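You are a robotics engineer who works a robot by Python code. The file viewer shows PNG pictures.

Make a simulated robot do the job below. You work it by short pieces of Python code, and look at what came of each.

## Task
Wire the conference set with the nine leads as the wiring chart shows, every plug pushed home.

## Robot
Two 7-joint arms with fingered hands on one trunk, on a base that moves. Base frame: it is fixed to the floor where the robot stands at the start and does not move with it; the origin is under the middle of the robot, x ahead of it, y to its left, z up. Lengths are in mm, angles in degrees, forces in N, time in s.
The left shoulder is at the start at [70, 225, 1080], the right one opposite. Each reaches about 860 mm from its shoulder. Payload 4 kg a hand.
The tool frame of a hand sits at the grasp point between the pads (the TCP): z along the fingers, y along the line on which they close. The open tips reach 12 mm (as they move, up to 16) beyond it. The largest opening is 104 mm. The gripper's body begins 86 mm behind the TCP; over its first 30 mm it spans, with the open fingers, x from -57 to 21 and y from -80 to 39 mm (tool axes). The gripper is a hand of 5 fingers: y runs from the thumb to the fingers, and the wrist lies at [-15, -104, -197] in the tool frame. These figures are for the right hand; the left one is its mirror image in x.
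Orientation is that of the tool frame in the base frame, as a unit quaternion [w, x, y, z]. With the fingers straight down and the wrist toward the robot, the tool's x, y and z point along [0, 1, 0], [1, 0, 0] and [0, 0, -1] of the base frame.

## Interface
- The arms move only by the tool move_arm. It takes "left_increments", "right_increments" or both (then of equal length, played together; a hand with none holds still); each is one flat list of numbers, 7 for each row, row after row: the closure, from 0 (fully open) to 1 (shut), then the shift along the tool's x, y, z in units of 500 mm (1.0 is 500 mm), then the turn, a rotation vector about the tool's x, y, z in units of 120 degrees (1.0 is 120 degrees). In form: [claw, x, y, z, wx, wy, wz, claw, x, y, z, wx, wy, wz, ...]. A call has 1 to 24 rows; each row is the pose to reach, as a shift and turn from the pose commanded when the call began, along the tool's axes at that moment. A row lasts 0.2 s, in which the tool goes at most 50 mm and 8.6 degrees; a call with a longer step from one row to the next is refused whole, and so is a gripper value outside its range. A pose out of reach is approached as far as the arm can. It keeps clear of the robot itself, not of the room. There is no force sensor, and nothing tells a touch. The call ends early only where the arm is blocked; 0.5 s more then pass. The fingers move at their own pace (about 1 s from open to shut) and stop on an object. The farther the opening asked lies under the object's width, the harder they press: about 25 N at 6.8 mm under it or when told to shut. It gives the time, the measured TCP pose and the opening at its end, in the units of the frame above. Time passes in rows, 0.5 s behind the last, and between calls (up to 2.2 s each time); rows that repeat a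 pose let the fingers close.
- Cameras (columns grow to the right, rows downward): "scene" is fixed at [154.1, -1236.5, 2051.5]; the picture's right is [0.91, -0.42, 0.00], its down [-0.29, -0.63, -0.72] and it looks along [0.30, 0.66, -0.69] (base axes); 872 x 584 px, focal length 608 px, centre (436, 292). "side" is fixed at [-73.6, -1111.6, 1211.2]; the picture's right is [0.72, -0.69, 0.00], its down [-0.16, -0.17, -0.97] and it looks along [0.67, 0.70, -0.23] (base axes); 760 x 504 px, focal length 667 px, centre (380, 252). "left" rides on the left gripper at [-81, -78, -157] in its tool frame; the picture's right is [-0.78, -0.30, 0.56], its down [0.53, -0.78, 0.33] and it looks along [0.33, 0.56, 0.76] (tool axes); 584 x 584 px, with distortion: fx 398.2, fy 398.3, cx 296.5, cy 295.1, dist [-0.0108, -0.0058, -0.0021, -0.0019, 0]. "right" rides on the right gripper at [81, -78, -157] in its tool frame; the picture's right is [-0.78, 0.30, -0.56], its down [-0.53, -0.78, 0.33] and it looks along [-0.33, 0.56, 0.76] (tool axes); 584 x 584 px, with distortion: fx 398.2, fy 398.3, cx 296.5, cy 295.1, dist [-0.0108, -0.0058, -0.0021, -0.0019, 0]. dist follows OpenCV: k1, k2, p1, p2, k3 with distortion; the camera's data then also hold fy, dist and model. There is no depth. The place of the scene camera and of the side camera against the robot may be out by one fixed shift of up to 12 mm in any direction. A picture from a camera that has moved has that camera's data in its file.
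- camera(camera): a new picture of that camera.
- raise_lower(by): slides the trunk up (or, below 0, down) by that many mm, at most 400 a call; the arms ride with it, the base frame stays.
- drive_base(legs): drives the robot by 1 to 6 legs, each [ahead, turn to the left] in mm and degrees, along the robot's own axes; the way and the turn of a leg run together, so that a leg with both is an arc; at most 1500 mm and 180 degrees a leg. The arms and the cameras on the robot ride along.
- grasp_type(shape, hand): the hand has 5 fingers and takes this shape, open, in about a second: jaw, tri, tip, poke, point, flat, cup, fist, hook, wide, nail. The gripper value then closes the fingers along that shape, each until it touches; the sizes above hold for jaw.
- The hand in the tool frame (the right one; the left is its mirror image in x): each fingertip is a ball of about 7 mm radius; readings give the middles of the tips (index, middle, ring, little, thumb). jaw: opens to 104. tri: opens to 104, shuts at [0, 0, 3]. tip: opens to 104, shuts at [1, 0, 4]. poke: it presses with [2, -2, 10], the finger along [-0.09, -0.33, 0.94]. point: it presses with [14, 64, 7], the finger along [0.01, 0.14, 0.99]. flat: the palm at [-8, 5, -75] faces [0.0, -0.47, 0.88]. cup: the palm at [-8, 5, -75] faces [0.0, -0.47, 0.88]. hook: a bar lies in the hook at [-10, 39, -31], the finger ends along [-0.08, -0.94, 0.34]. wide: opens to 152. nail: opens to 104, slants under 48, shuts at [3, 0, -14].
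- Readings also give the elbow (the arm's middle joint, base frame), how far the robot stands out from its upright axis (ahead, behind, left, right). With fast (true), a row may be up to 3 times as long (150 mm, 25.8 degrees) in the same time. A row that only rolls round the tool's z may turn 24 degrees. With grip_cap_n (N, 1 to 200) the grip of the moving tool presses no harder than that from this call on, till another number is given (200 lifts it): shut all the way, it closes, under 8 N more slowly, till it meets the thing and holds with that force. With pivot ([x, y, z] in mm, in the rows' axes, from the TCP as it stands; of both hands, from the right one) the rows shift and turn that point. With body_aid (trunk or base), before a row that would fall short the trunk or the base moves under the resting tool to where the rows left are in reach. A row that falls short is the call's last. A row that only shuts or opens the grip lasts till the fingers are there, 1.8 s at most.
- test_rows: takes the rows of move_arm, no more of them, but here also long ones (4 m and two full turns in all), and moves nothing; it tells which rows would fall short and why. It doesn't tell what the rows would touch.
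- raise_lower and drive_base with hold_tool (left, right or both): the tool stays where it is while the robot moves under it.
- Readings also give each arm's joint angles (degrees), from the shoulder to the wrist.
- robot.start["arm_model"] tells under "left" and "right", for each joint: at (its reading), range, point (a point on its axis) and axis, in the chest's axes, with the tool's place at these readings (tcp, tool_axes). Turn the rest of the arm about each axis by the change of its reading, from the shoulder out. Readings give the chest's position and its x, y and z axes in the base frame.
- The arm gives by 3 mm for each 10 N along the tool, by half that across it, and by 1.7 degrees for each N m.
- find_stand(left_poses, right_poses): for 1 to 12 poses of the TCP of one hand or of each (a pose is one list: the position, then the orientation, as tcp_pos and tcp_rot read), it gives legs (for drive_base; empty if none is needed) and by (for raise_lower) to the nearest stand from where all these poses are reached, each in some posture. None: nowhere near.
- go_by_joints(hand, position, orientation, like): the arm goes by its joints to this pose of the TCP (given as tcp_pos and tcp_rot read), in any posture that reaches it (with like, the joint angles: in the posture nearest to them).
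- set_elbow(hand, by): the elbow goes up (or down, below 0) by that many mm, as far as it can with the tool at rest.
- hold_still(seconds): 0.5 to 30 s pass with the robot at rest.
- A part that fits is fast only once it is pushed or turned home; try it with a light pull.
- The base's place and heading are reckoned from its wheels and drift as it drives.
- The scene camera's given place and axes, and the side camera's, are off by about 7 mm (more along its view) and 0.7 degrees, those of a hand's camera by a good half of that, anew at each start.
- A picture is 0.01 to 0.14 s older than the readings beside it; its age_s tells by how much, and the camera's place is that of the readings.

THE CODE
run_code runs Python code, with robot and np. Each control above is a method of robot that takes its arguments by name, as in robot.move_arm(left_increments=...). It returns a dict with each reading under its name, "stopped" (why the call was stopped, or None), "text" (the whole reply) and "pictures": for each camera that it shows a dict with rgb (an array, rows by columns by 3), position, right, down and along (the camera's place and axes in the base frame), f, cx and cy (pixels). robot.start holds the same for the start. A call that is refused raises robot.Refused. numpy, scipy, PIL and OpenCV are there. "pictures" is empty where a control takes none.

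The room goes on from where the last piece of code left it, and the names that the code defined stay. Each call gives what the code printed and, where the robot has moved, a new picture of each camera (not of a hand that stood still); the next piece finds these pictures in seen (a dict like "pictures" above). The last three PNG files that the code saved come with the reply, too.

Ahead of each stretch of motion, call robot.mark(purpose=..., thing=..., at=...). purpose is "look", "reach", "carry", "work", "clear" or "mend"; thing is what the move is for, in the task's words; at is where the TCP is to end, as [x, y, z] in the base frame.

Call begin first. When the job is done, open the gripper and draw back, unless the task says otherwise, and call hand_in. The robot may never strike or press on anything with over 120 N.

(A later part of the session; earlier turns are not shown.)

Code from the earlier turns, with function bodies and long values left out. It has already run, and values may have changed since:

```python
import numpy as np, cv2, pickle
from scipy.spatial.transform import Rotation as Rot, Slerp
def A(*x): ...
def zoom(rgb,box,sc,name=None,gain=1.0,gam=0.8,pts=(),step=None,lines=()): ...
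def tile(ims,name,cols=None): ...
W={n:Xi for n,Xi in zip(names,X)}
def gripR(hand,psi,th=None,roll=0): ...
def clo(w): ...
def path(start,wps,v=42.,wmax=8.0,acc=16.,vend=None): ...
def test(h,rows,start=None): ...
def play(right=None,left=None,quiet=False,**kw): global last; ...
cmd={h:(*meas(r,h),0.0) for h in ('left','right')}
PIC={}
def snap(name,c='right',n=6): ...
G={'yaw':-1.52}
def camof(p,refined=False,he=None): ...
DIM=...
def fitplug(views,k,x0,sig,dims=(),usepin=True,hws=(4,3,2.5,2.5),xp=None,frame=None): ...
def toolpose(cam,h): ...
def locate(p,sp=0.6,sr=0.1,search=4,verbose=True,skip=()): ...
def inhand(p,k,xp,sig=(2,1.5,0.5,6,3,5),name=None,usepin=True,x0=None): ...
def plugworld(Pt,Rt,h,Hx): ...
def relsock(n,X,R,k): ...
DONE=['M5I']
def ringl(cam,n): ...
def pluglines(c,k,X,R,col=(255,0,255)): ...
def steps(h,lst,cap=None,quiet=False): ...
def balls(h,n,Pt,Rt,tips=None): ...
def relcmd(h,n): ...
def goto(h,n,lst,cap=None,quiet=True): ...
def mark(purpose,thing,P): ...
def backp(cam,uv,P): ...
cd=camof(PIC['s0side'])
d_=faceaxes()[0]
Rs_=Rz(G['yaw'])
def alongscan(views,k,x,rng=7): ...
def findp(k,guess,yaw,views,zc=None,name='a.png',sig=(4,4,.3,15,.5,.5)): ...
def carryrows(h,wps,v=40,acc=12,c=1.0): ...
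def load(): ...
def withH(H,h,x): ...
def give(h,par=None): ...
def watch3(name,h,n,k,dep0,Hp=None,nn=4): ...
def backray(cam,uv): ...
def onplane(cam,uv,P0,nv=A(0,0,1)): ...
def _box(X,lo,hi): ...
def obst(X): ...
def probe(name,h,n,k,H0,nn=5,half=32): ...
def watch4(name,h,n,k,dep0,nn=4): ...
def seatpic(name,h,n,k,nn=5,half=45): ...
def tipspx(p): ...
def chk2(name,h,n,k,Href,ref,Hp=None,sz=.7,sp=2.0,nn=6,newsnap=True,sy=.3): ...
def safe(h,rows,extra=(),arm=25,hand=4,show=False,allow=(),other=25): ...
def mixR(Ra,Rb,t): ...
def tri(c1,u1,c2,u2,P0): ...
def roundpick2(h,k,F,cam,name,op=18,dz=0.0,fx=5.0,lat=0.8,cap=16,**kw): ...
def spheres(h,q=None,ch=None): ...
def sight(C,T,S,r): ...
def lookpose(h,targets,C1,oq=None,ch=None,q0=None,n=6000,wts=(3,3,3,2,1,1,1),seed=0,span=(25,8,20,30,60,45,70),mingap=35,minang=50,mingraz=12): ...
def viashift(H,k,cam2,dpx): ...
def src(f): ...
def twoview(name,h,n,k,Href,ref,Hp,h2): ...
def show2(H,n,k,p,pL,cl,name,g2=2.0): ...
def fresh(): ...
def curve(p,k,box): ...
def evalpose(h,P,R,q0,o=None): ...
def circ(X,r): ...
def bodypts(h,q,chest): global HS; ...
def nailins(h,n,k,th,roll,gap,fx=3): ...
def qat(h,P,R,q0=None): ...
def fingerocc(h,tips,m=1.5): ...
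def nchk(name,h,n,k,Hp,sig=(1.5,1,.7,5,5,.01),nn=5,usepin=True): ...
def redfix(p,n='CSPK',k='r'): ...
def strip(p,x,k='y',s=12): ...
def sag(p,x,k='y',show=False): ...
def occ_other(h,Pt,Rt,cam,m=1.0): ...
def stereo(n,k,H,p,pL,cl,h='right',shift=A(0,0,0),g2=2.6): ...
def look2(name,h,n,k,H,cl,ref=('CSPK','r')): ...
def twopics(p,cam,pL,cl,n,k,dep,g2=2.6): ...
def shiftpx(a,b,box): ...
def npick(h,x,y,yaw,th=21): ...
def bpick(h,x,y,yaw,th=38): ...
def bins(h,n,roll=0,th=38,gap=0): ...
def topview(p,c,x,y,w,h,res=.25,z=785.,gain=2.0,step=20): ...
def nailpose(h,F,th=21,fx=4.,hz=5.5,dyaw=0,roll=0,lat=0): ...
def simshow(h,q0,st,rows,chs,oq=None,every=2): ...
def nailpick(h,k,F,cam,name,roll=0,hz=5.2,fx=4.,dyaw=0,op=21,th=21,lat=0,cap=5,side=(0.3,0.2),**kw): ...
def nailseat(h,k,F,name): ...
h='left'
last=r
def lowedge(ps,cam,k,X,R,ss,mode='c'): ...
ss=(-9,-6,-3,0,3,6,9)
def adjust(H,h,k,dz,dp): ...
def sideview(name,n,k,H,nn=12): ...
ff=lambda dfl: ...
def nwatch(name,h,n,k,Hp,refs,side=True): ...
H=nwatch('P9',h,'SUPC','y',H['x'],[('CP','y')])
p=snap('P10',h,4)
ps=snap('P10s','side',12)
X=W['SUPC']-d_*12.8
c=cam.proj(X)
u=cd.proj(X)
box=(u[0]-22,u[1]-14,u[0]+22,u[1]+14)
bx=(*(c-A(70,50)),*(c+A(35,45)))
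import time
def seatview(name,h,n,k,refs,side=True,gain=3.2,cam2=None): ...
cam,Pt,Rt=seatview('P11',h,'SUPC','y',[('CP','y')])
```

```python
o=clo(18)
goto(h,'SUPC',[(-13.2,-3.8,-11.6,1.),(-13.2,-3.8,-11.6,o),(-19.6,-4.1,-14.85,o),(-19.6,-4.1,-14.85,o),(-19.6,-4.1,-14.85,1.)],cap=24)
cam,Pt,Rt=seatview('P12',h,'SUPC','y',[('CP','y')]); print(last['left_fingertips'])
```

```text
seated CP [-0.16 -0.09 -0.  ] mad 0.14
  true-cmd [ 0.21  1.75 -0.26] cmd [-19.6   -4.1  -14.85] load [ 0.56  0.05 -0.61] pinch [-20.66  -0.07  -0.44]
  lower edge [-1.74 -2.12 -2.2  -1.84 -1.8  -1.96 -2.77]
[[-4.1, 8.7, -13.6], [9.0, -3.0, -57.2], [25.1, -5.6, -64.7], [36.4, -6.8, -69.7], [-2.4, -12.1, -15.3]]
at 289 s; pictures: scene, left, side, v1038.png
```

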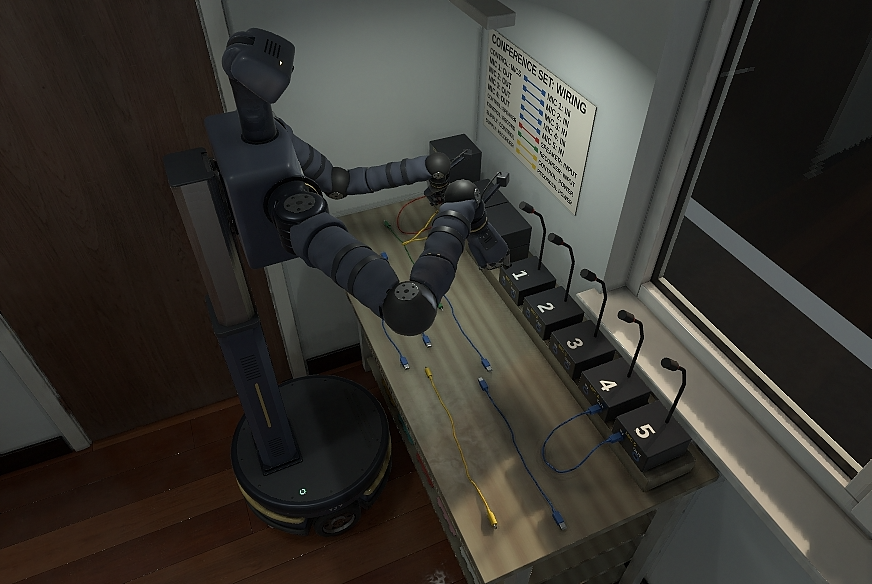

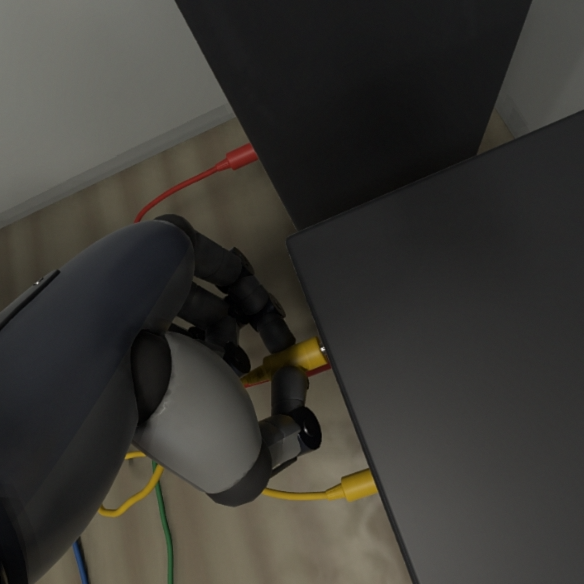

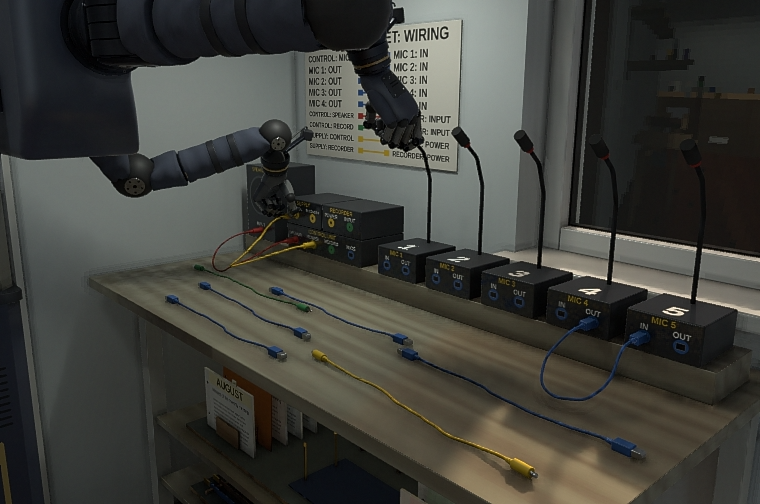

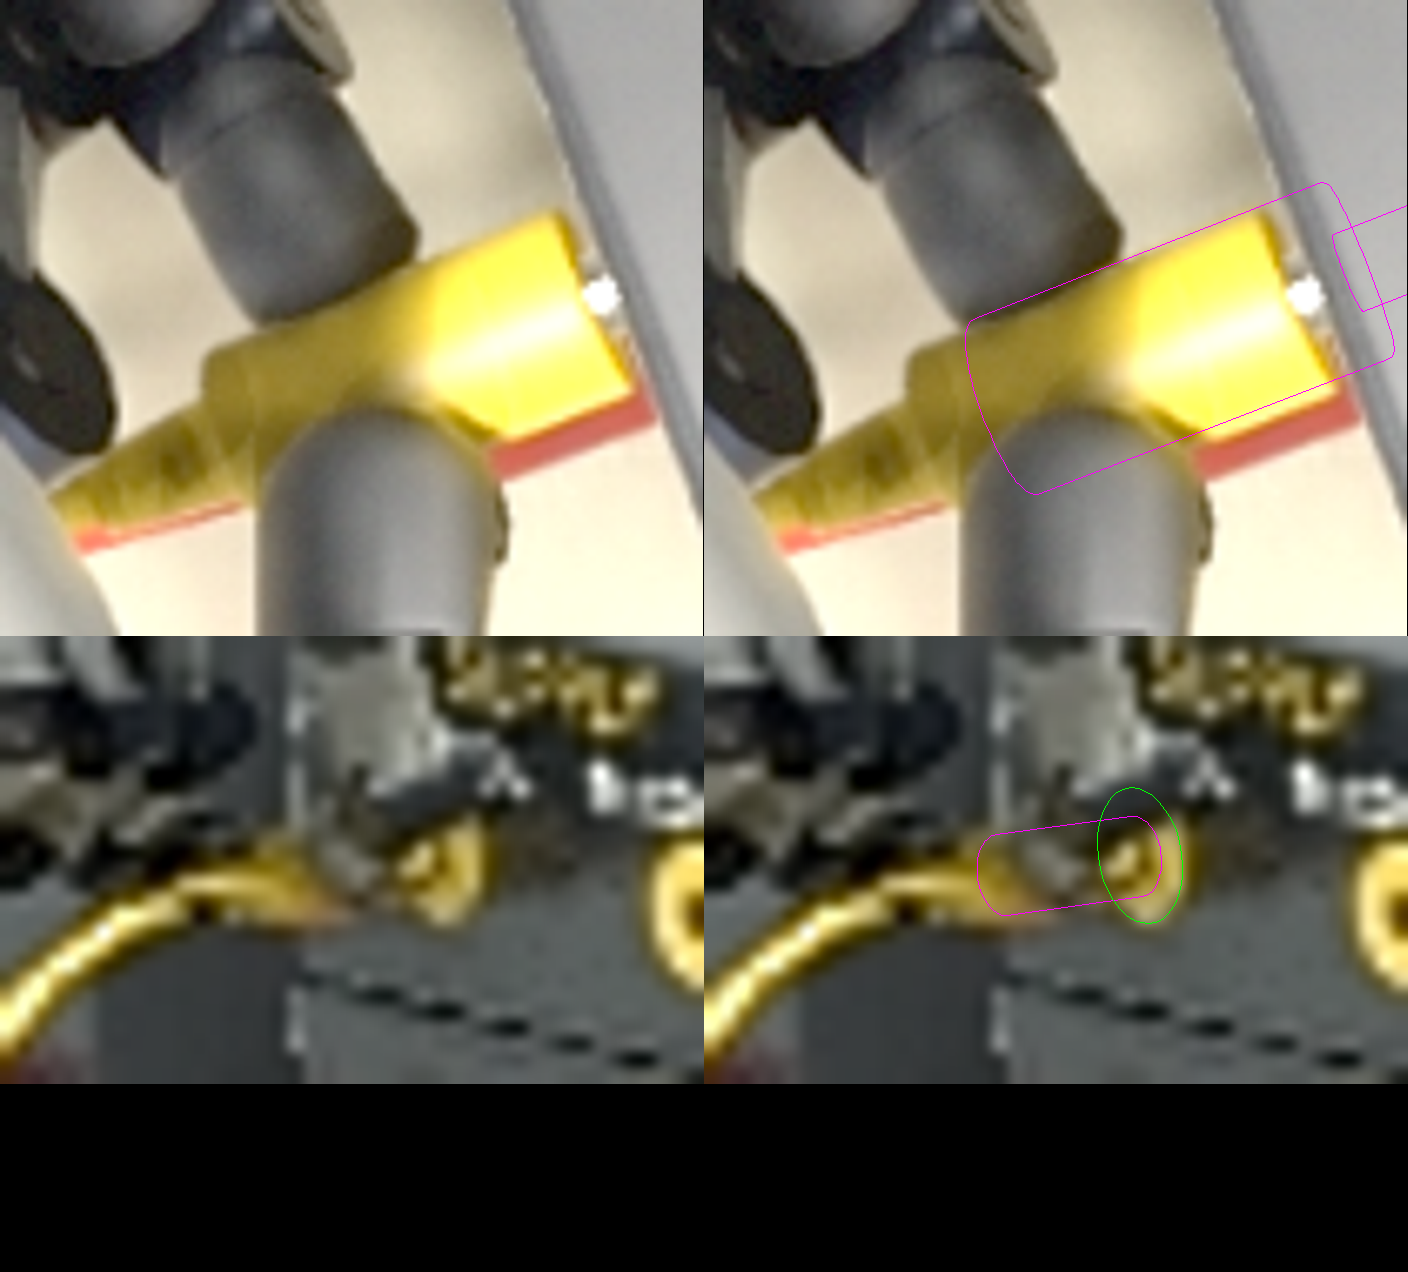

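```python
goto(h,'SUPC',[(-16.3,-3.9,-14.4),(-12.8,-3.8,-14.1),(-9.6,-3.8,-13.8)])
cam,Pt,Rt=seatview('P13',h,'SUPC','y',[('CP','y')]); print(last['left_fingertips'])
```

```text
seated CP [ 1.09  0.53 -0.  ] mad 0.17
  true-cmd [-6.24  3.53 -0.09] cmd [ -9.6  -3.8 -13.8] load [ -0.01 -13.13   3.4 ] pinch [-18.57   1.76   0.96]
  lower edge [-1.78 -1.95 -1.29 -0.77 -1.19 -1.52 -2.85]
[[-4.1, 8.7, -13.6], [9.2, -2.9, -59.2], [24.5, -5.0, -65.1], [36.9, -6.5, -69.8], [0.5, -12.5, -16.4]]
at 290 s; pictures: scene, left, side, v1039.png
```

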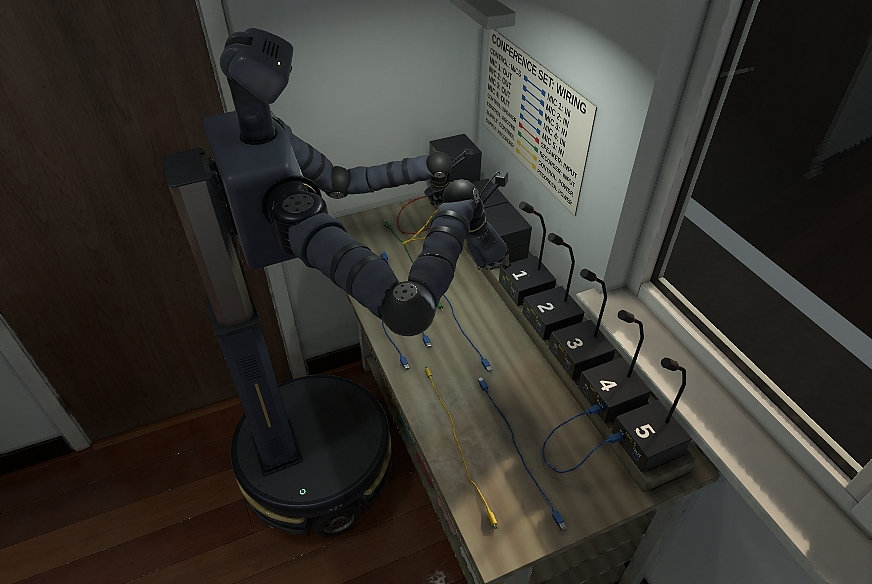

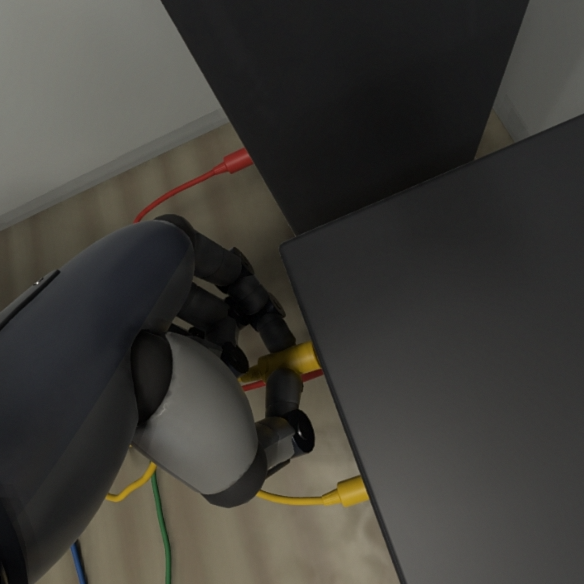

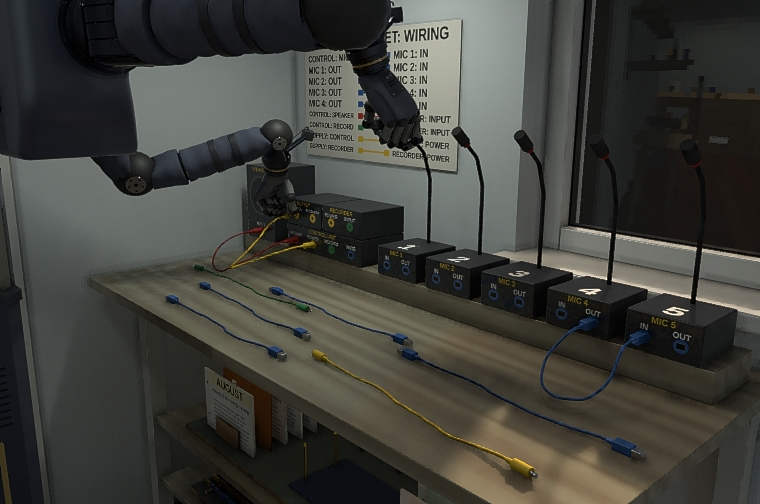

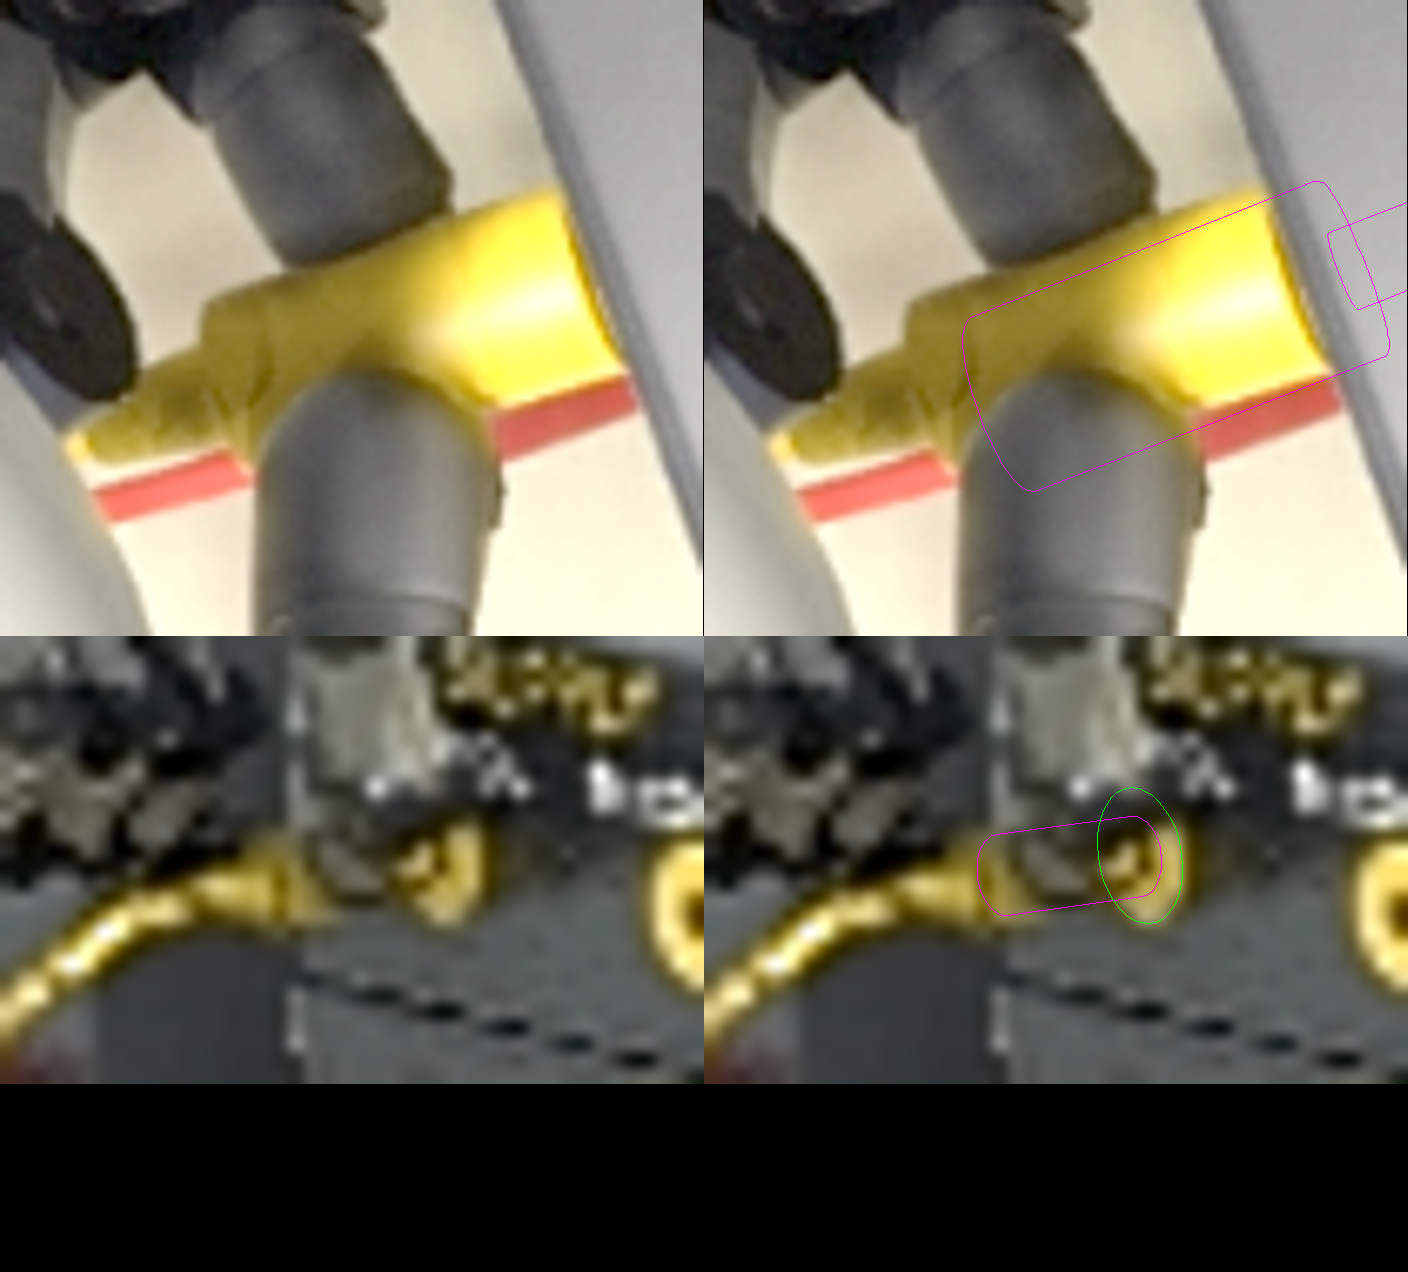

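```python
def attitude(name,h,n,k,dep,shift=A(0,0,0)):
    p=PIC[name]; cam=__import__('copy').copy(camof(p,True)); cam.C=cam.C-Rs_@shift; Pt,Rt=toolpose(cam,h); Rg=Rt@gripR(h,0).T
    X=W[n]-d_*(DIM[k]['pl']+DIM[k]['L']-dep); e=Rot.from_matrix(Rg.T@Rs_).as_euler('ZYX',degrees=True); x=np.r_[Rg.T@(X-Pt),e[0],-e[1],0]
    Hn=inhand(p,k,x,sig=(1.5,1.5,.3,5,.6,.01),usepin=False); Xw,Rw=plugworld(Pt,Rt,h,Hn['x']); s=sag(p,Hn['x'],k)
    print(name,'body',Rs_.T@(Xw-W[n]),relsock(n,Xw,Rw,k),'sag',s[:2],s[3]); return Hn
a1=attitude('P12',h,'SUPC','y',4.7,A(-.16,-.09,0)); a2=attitude('P13',h,'SUPC','y',4.7,A(1.09,.53,0))
ims=[a1['im'],a2['im']]
for nm in('P6','P7','P12','P13'):
    p=PIC[nm]; c=camof(p,True); K=W['SUPC']+Rs_@A(0,33,38.5); u=c.proj(K); ims.append(zoom(p['rgb'],(*(u-22),*(u+22)),8,None,3,gam=.6,pts=[tuple(u)]))
tile(ims[:2],fresh()); tile(ims[2:],fresh()); time.sleep(1.2)
```

```text
in hand [ 0.69 -2.73 15.29 -0.68  3.12 -0.  ] sd [0.11 0.23 0.29 1.27 0.59 0.01] mad 0.04 47 tip [22.35 -2.98 16.47]
P12 body [-17.77  -0.83   0.27] (array([ 3.93, -0.29,  0.12]), array([  1.42,  -0.42, -15.63])) sag (5.6, 5.3) 0.021
in hand [-2.59 -2.05 13.39 -4.27  3.39  0.  ] sd [0.12 0.27 0.3  1.5  0.6  0.01] mad 0.09 41 tip [19.02 -3.67 14.67]
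P13 body [-17.54   1.3   -0.29] (array([ 4.15,  0.56, -0.1 ]), array([ -1.96,   0.5 , -15.73])) sag (15.3, 8.1) 0.09
at 290 s; pictures: v1040.png, v1041.png
```

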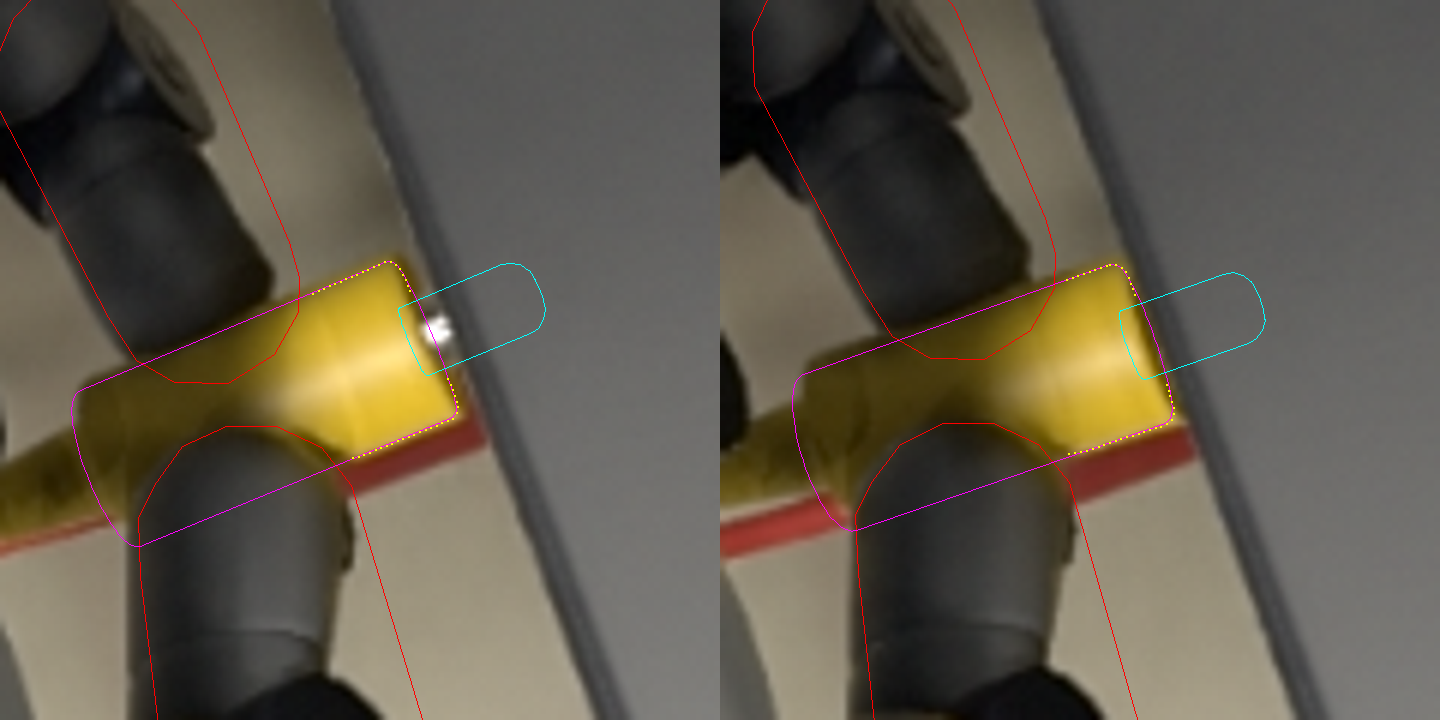

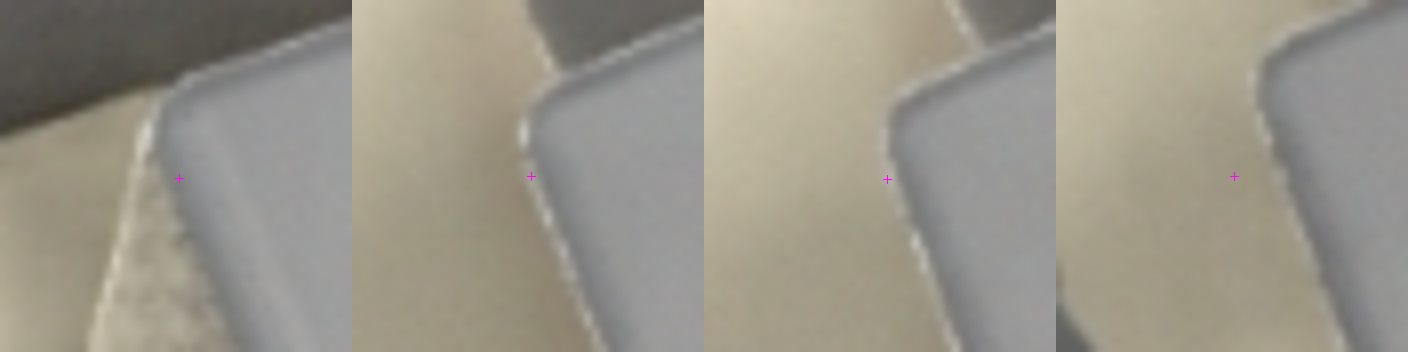

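```python
goto(h,'SUPC',[(-9.6,-5.0,-13.2),(-9.2,-6.0,-12.7),(-7.6,-6.5,-12.5)])
cam,Pt,Rt=seatview('P14',h,'SUPC','y',[('CP','y')]); print(last['left_fingertips'])
```

```text
seated CP [-0.13 -0.47 -0.  ] mad 0.13
  true-cmd [-4.38  4.47 -0.46] cmd [ -7.6  -6.5 -12.5] load [ -1.73 -10.27   0.54] pinch [-14.19   0.06   1.6 ]
  lower edge [-1.79 -1.5  -1.42 -1.47 -1.81 -2.4  -2.91]
[[-4.1, 8.7, -13.6], [9.2, -2.9, -59.2], [25.1, -4.2, -66.3], [36.9, -6.5, -69.8], [-0.4, -12.3, -15.6]]
at 291 s; pictures: scene, left, side, v1042.png
```

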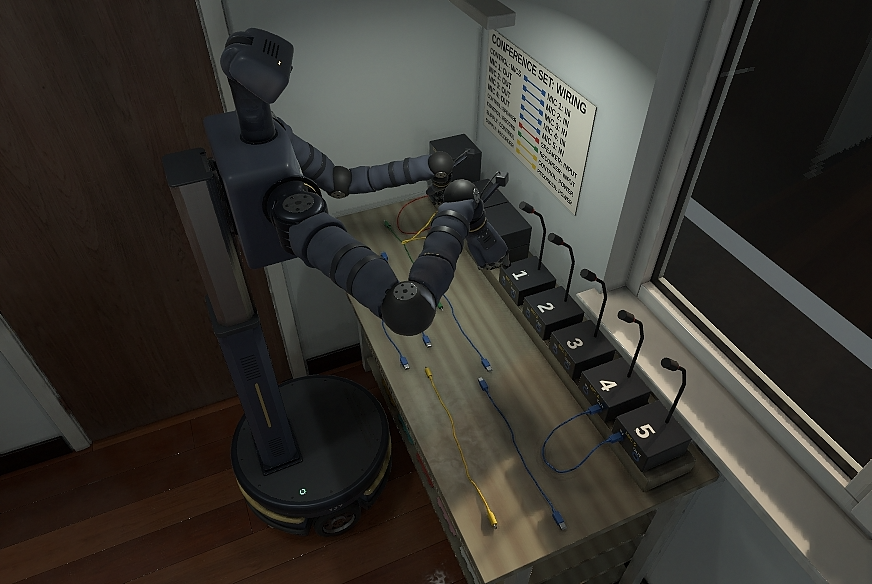

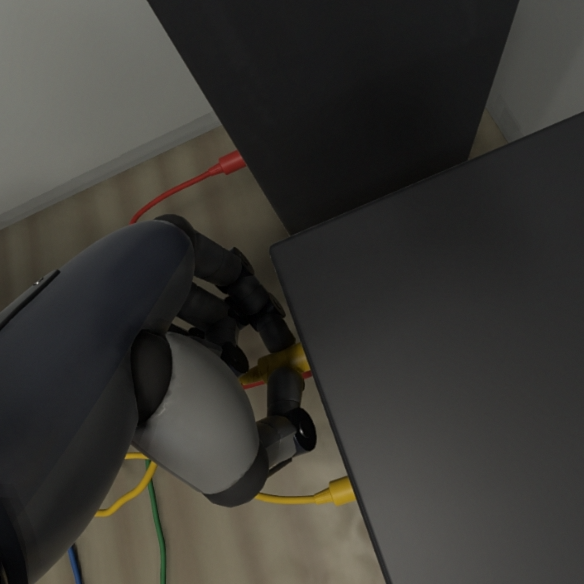

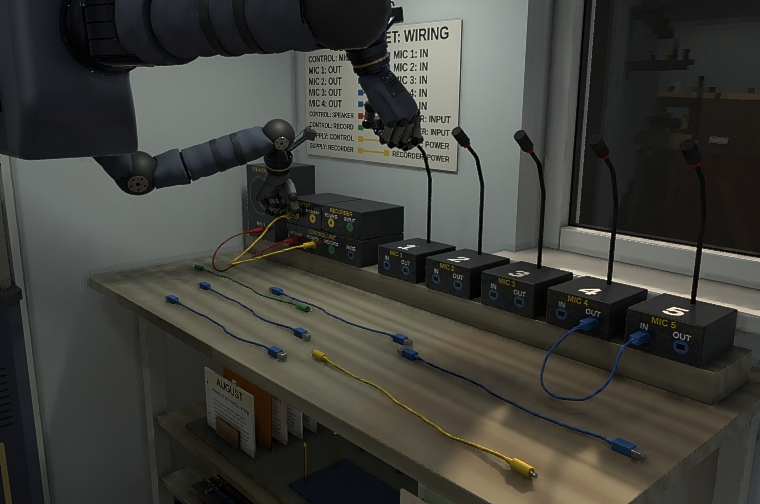

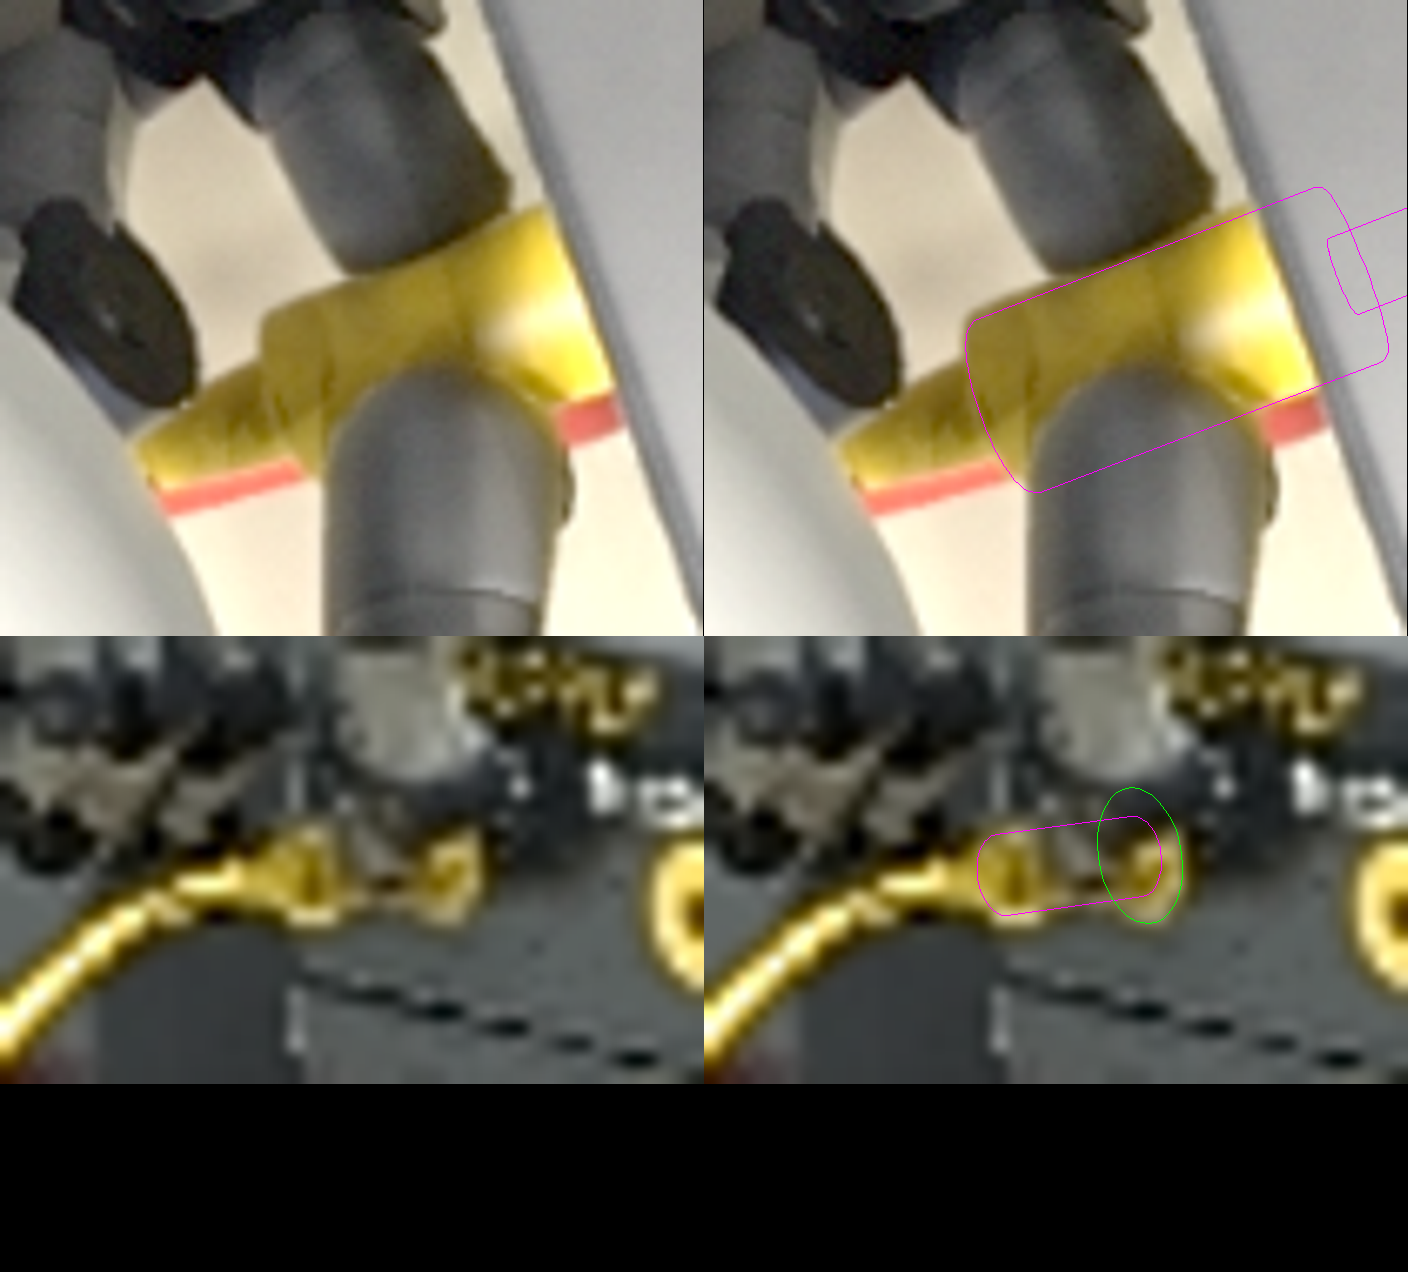

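```python
FG=dict(X=A(692.1,-95.5,788.3),x=A(692.1,-95.5,788.3,-91.7,0,0))
P,R,c=cmd[h]; pt=lambda v:W['SUPC']+Rs_@A(*v); P1=pt((-12.2,-3.8,-13.2)); o=clo(26)
Pg,Rg=nailpose(h,FG,21,4,5.5,dyaw=4,roll=2); Ph=Pg-Rg[:,2]*66+A(0,0,10)
P2=P1-R[:,2]*42+A(-22,0,4)
rows=[(pt((-5.2,-7.0,-12.3)),R,c),(pt((-5.2,-7.0,-12.3)),R,c),((P+P1)/2,R,c),(P1,R,c),(P1,R,o)]+path((P1,R,o),[(P2,R,o),(A(755,70,935),mixR(R,Rg,.45),o),(Ph,Rg,clo(21))],v=45,acc=14)
print(len(rows)); out=simshow(h,np.array(last['left_joint angles']),cmd[h],rows,np.array(last['chest position']),every=3)
print(test(h,rows[:24]))
```

```text
21
   0 [875. 166. 905.] [  38.    8.  -33.   78.   -1. -105.  122.] 0.0 [ 540.  263. 1039.]
   3 [868. 169. 904.] [  37.    9.  -32.   81.   -0. -106.  122.] 0.0 [ 535.  267. 1035.]
   6 [853. 177. 928.] [  36.   11.  -32.   87.    0. -111.  121.] 0.0 [ 530.  278. 1033.]
   9 [790. 138. 943.] [  41.   26.  -55.  106.   18. -110.  133.] 0.0 [ 533.  354. 1064.]
   12 [757.  73. 936.] [  41.   26.  -65.  113.   13. -102.  124.] 0.0 [ 531.  353. 1062.]
   15 [721.   5. 907.] [ 41.  24. -76. 114.   7. -90. 114.] 0.0 [ 532.  342. 1057.]
   18 [695. -56. 858.] [ 41.  21. -86. 107.   2. -74. 105.] 0.0 [ 535.  323. 1051.]
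   20 [691. -70. 845.] [ 41.  19. -88. 104.   1. -70. 103.] 0.0 [ 537.  316. 1050.]
21 rows err 0.0 margin 2 end 40 step 21 {'table': 69, 'stack': -2, 'speaker': 36, 'wall': 35}
every row is in reach
at 291 s; pictures: scene, side
```

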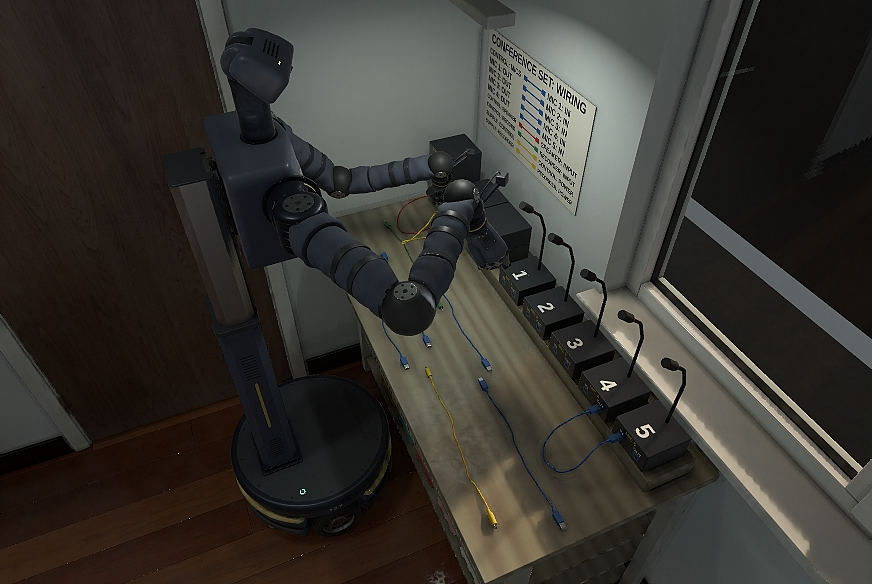

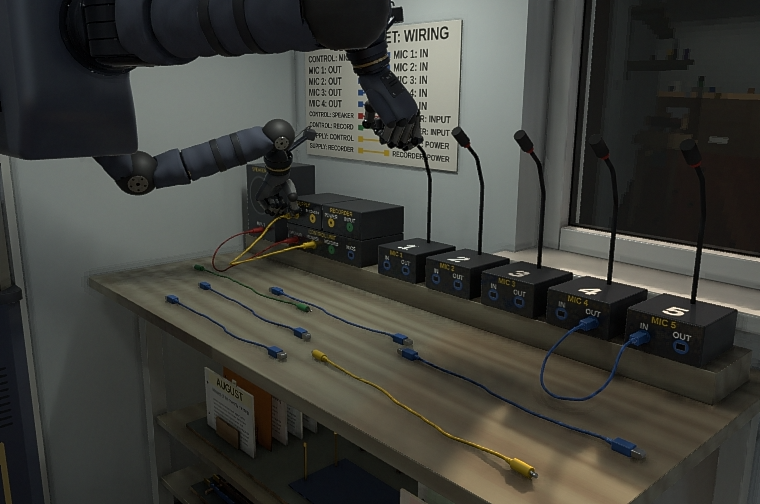

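```python
R2=gripR(h,-2,27,-17); R3=gripR(h,-28,33,-12)
P2=P1-R[:,2]*36+A(-22,0,2)
rows=[(pt((-5.2,-7.0,-12.3)),R,c),(pt((-5.2,-7.0,-12.3)),R,c),((P+P1)/2,R,c),(P1,R,c),(P1,R,o)]+path((P1,R,o),[(P2,R2,o),(A(775,55,925),R3,o),(Ph,Rg,clo(21))],v=45,acc=14)
print(len(rows)); out=simshow(h,np.array(last['left_joint angles']),cmd[h],rows,np.array(last['chest position']),every=2)
print(test(h,rows[:24]))
```

```text
21
   0 [875. 166. 905.] [  38.    8.  -33.   78.   -1. -105.  122.] 0.0 [ 540.  263. 1039.]
   2 [870. 168. 905.] [  37.    9.  -32.   80.   -1. -105.  122.] 0.0 [ 537.  266. 1036.]
   4 [868. 169. 904.] [  37.    9.  -32.   81.   -0. -106.  122.] 0.0 [ 535.  267. 1035.]
   6 [853. 176. 924.] [  33.   12.  -32.   91.   -2. -107.  124.] 0.0 [ 516.  284. 1024.]
   8 [807. 140. 936.] [  24.   15.  -36.  107.   -5. -105.  125.] 0.0 [ 474.  298. 1001.]
   10 [780.  64. 927.] [  23.   13.  -47.  109.   -9. -100.  122.] 0.0 [466. 286. 995.]
   12 [752.  16. 912.] [ 22.  14. -55. 110. -11. -93. 117.] 0.0 [461. 291. 993.]
   14 [730. -19. 893.] [ 23.  16. -62. 110. -10. -85. 110.] 0.0 [463. 298. 996.]
   16 [711. -46. 872.] [ 26.  17. -68. 108.  -8. -78. 102.] 0.0 [ 472.  304. 1002.]
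   18 [696. -64. 853.] [ 28.  18. -73. 105.  -5. -72.  93.] 0.0 [ 484.  307. 1009.]
   20 [691. -70. 845.] [ 30.  18. -75. 104.  -3. -69.  90.] 0.0 [ 489.  308. 1012.]
21 rows err 0.0 margin 8 end 40 step 11 {'table': 69, 'stack': -2, 'speaker': 36}
every row is in reach
at 291 s; pictures: scene, side
```

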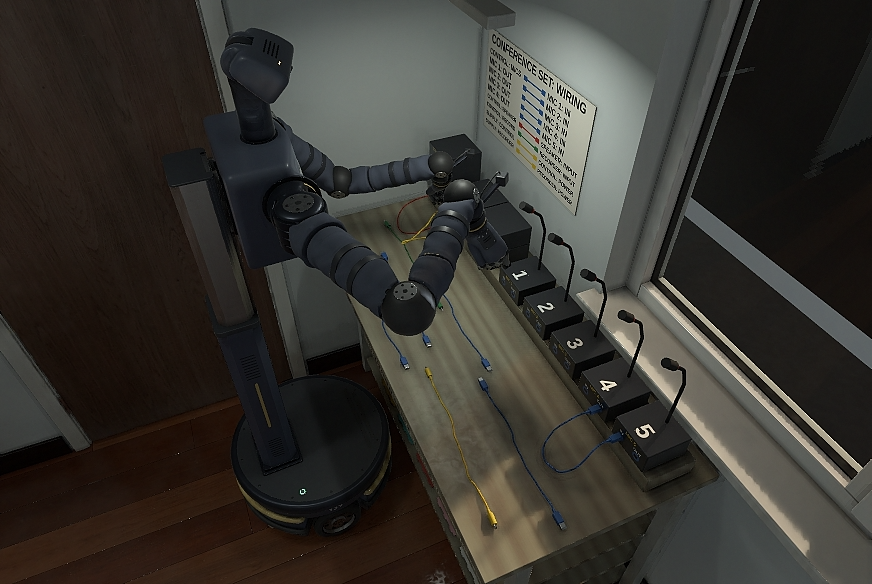

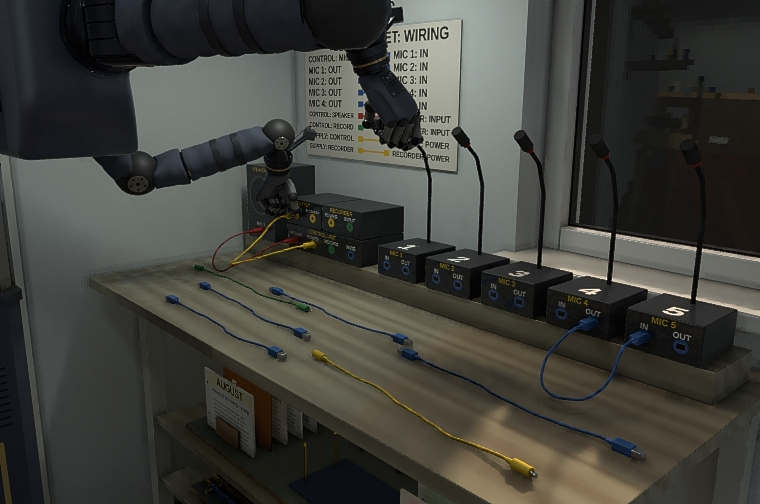

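```python
play(left=rows[:1],quiet=True); cam,Pt,Rt=seatview('P15',h,'SUPC','y',[('CP','y')],side=False)
mark('clear','yellow plug in SUPPLY CONTROL',Ph); play(left=rows[2:]); DONE.append('SUPC')
p=snap('G1','left',4); c=locate(p,1.5,.15,skip=list(DONE)); Pt,Rt=toolpose(c,'left'); print(Pt-cmd['left'][0])
F=findp('g',FG['X'],FG['x'][3],[(p,c,fingerocc('left',last['left_fingertips'])),(PIC['P5'],locate(PIC['P5'],1.5,.15,skip=list(DONE),verbose=False),[])],name=None)
ps=snap('G1s','side',10); X=W['SUPC']-d_*12.8; u=cd.proj(X); box=(u[0]-22,u[1]-14,u[0]+22,u[1]+14)
tile(F['ims']+[zoom(ps['rgb'],box,16,None,2.4,lines=pluglines(cd,'y',X,Rs_)[:1]+[(ringl(cd,'SUPC'),(0,255,0))])],fresh()); time.sleep(1.2)
```

```text
seated CP [-0.1  -0.49 -0.  ] mad 0.14
  true-cmd [-6.56  4.86 -0.61] cmd [ -5.2  -7.  -12.3] load [ -1.73 -15.42   1.11] pinch [-13.95  -0.06   1.66]
l t297.1 [691.6 -67.6 845.4] err [0.88 2.9  0.3 ] [0.24 0.16 0.19] w 22.0 q [ 30.  18. -75. 105.  -3. -70.  90.] el [ 494.  312. 1010.] cz 1287.4
located [ 0.18  0.37 -0.52 -0.02  0.01  0.07] {'CREC': ([0.04, -0.01], 72), 'RECP': ([0.01, -0.06], 72), 'CMIC': ([-0.04, -0.0], 63), 'RECI': ([-0.04, 0.04], 72), 'M1I': ([0.04, 0.04], 64), 'M1O': ([-0.0, -0.0], 64), 'M2I': ([-0.0, -0.02], 64)}
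[0.92 1.66 0.42]
plug [693.04 -95.66 788.18 -91.64  -0.05   0.  ] sd [0.04 0.07 0.14 0.29 0.45 0.5 ] mad 0.05
  along -0.75 -> [693.04 -95.49 788.13 -91.61  -0.09   0.  ] mad 0.03
at 297 s; pictures: scene, left, side, v1043.png
```

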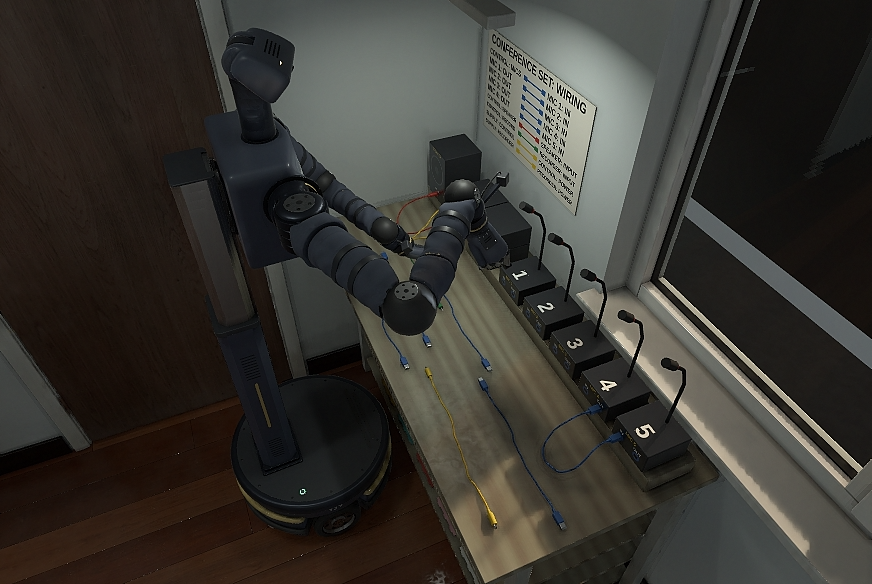

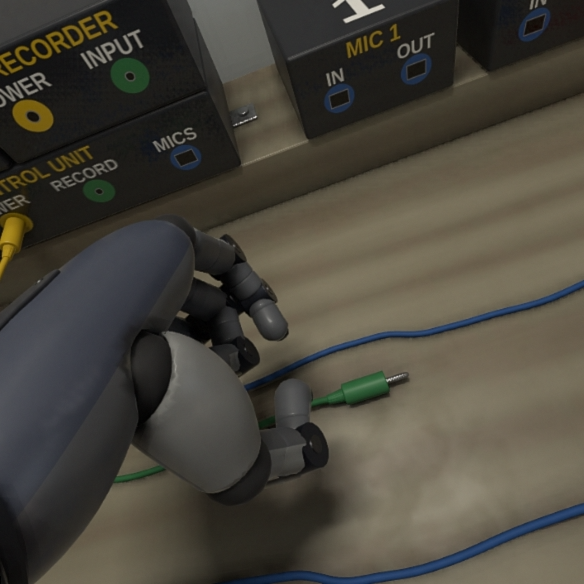

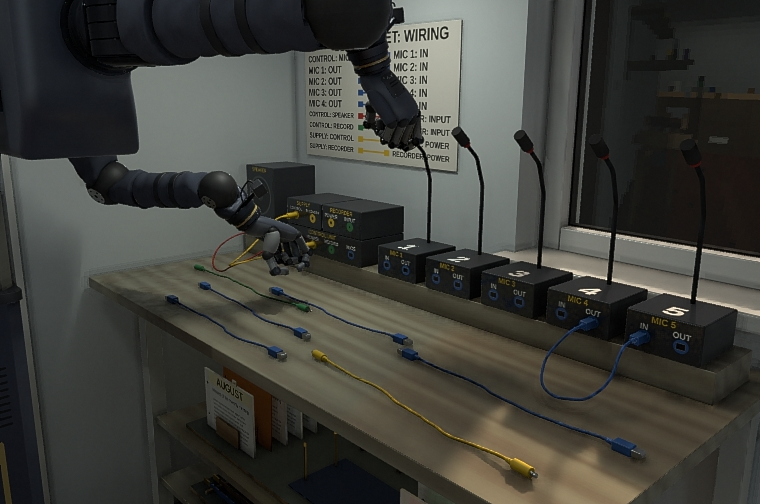

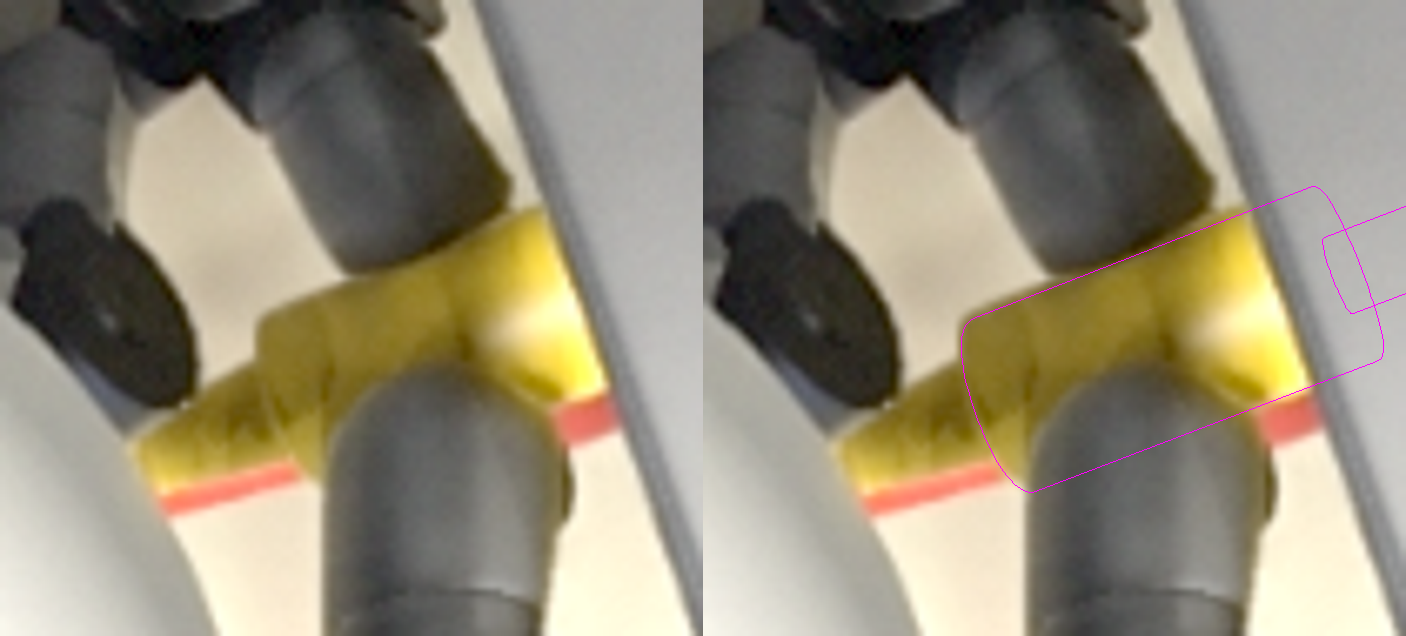

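```python
pc=snap('G1c','scene',8)
tile([zoom(ps['rgb'],(160,200,340,320),6,None,2.2,step=20),zoom(pc['rgb'],(360,185,460,275),8,None,2.2,step=20)],fresh())
q=PIC['N11L']; cq=camof(q,True)
ims=[topview(q,cq,720,240,260,220,.35,z=786,gain=1.6),topview(PIC['P12'],camof(PIC['P12'],True),700,130,260,220,.35,z=786,gain=1.8)]
tile(ims,fresh()); time.sleep(2); open('x.txt','w').write('x')
```

```text
at 297 s; pictures: v1046.png
```

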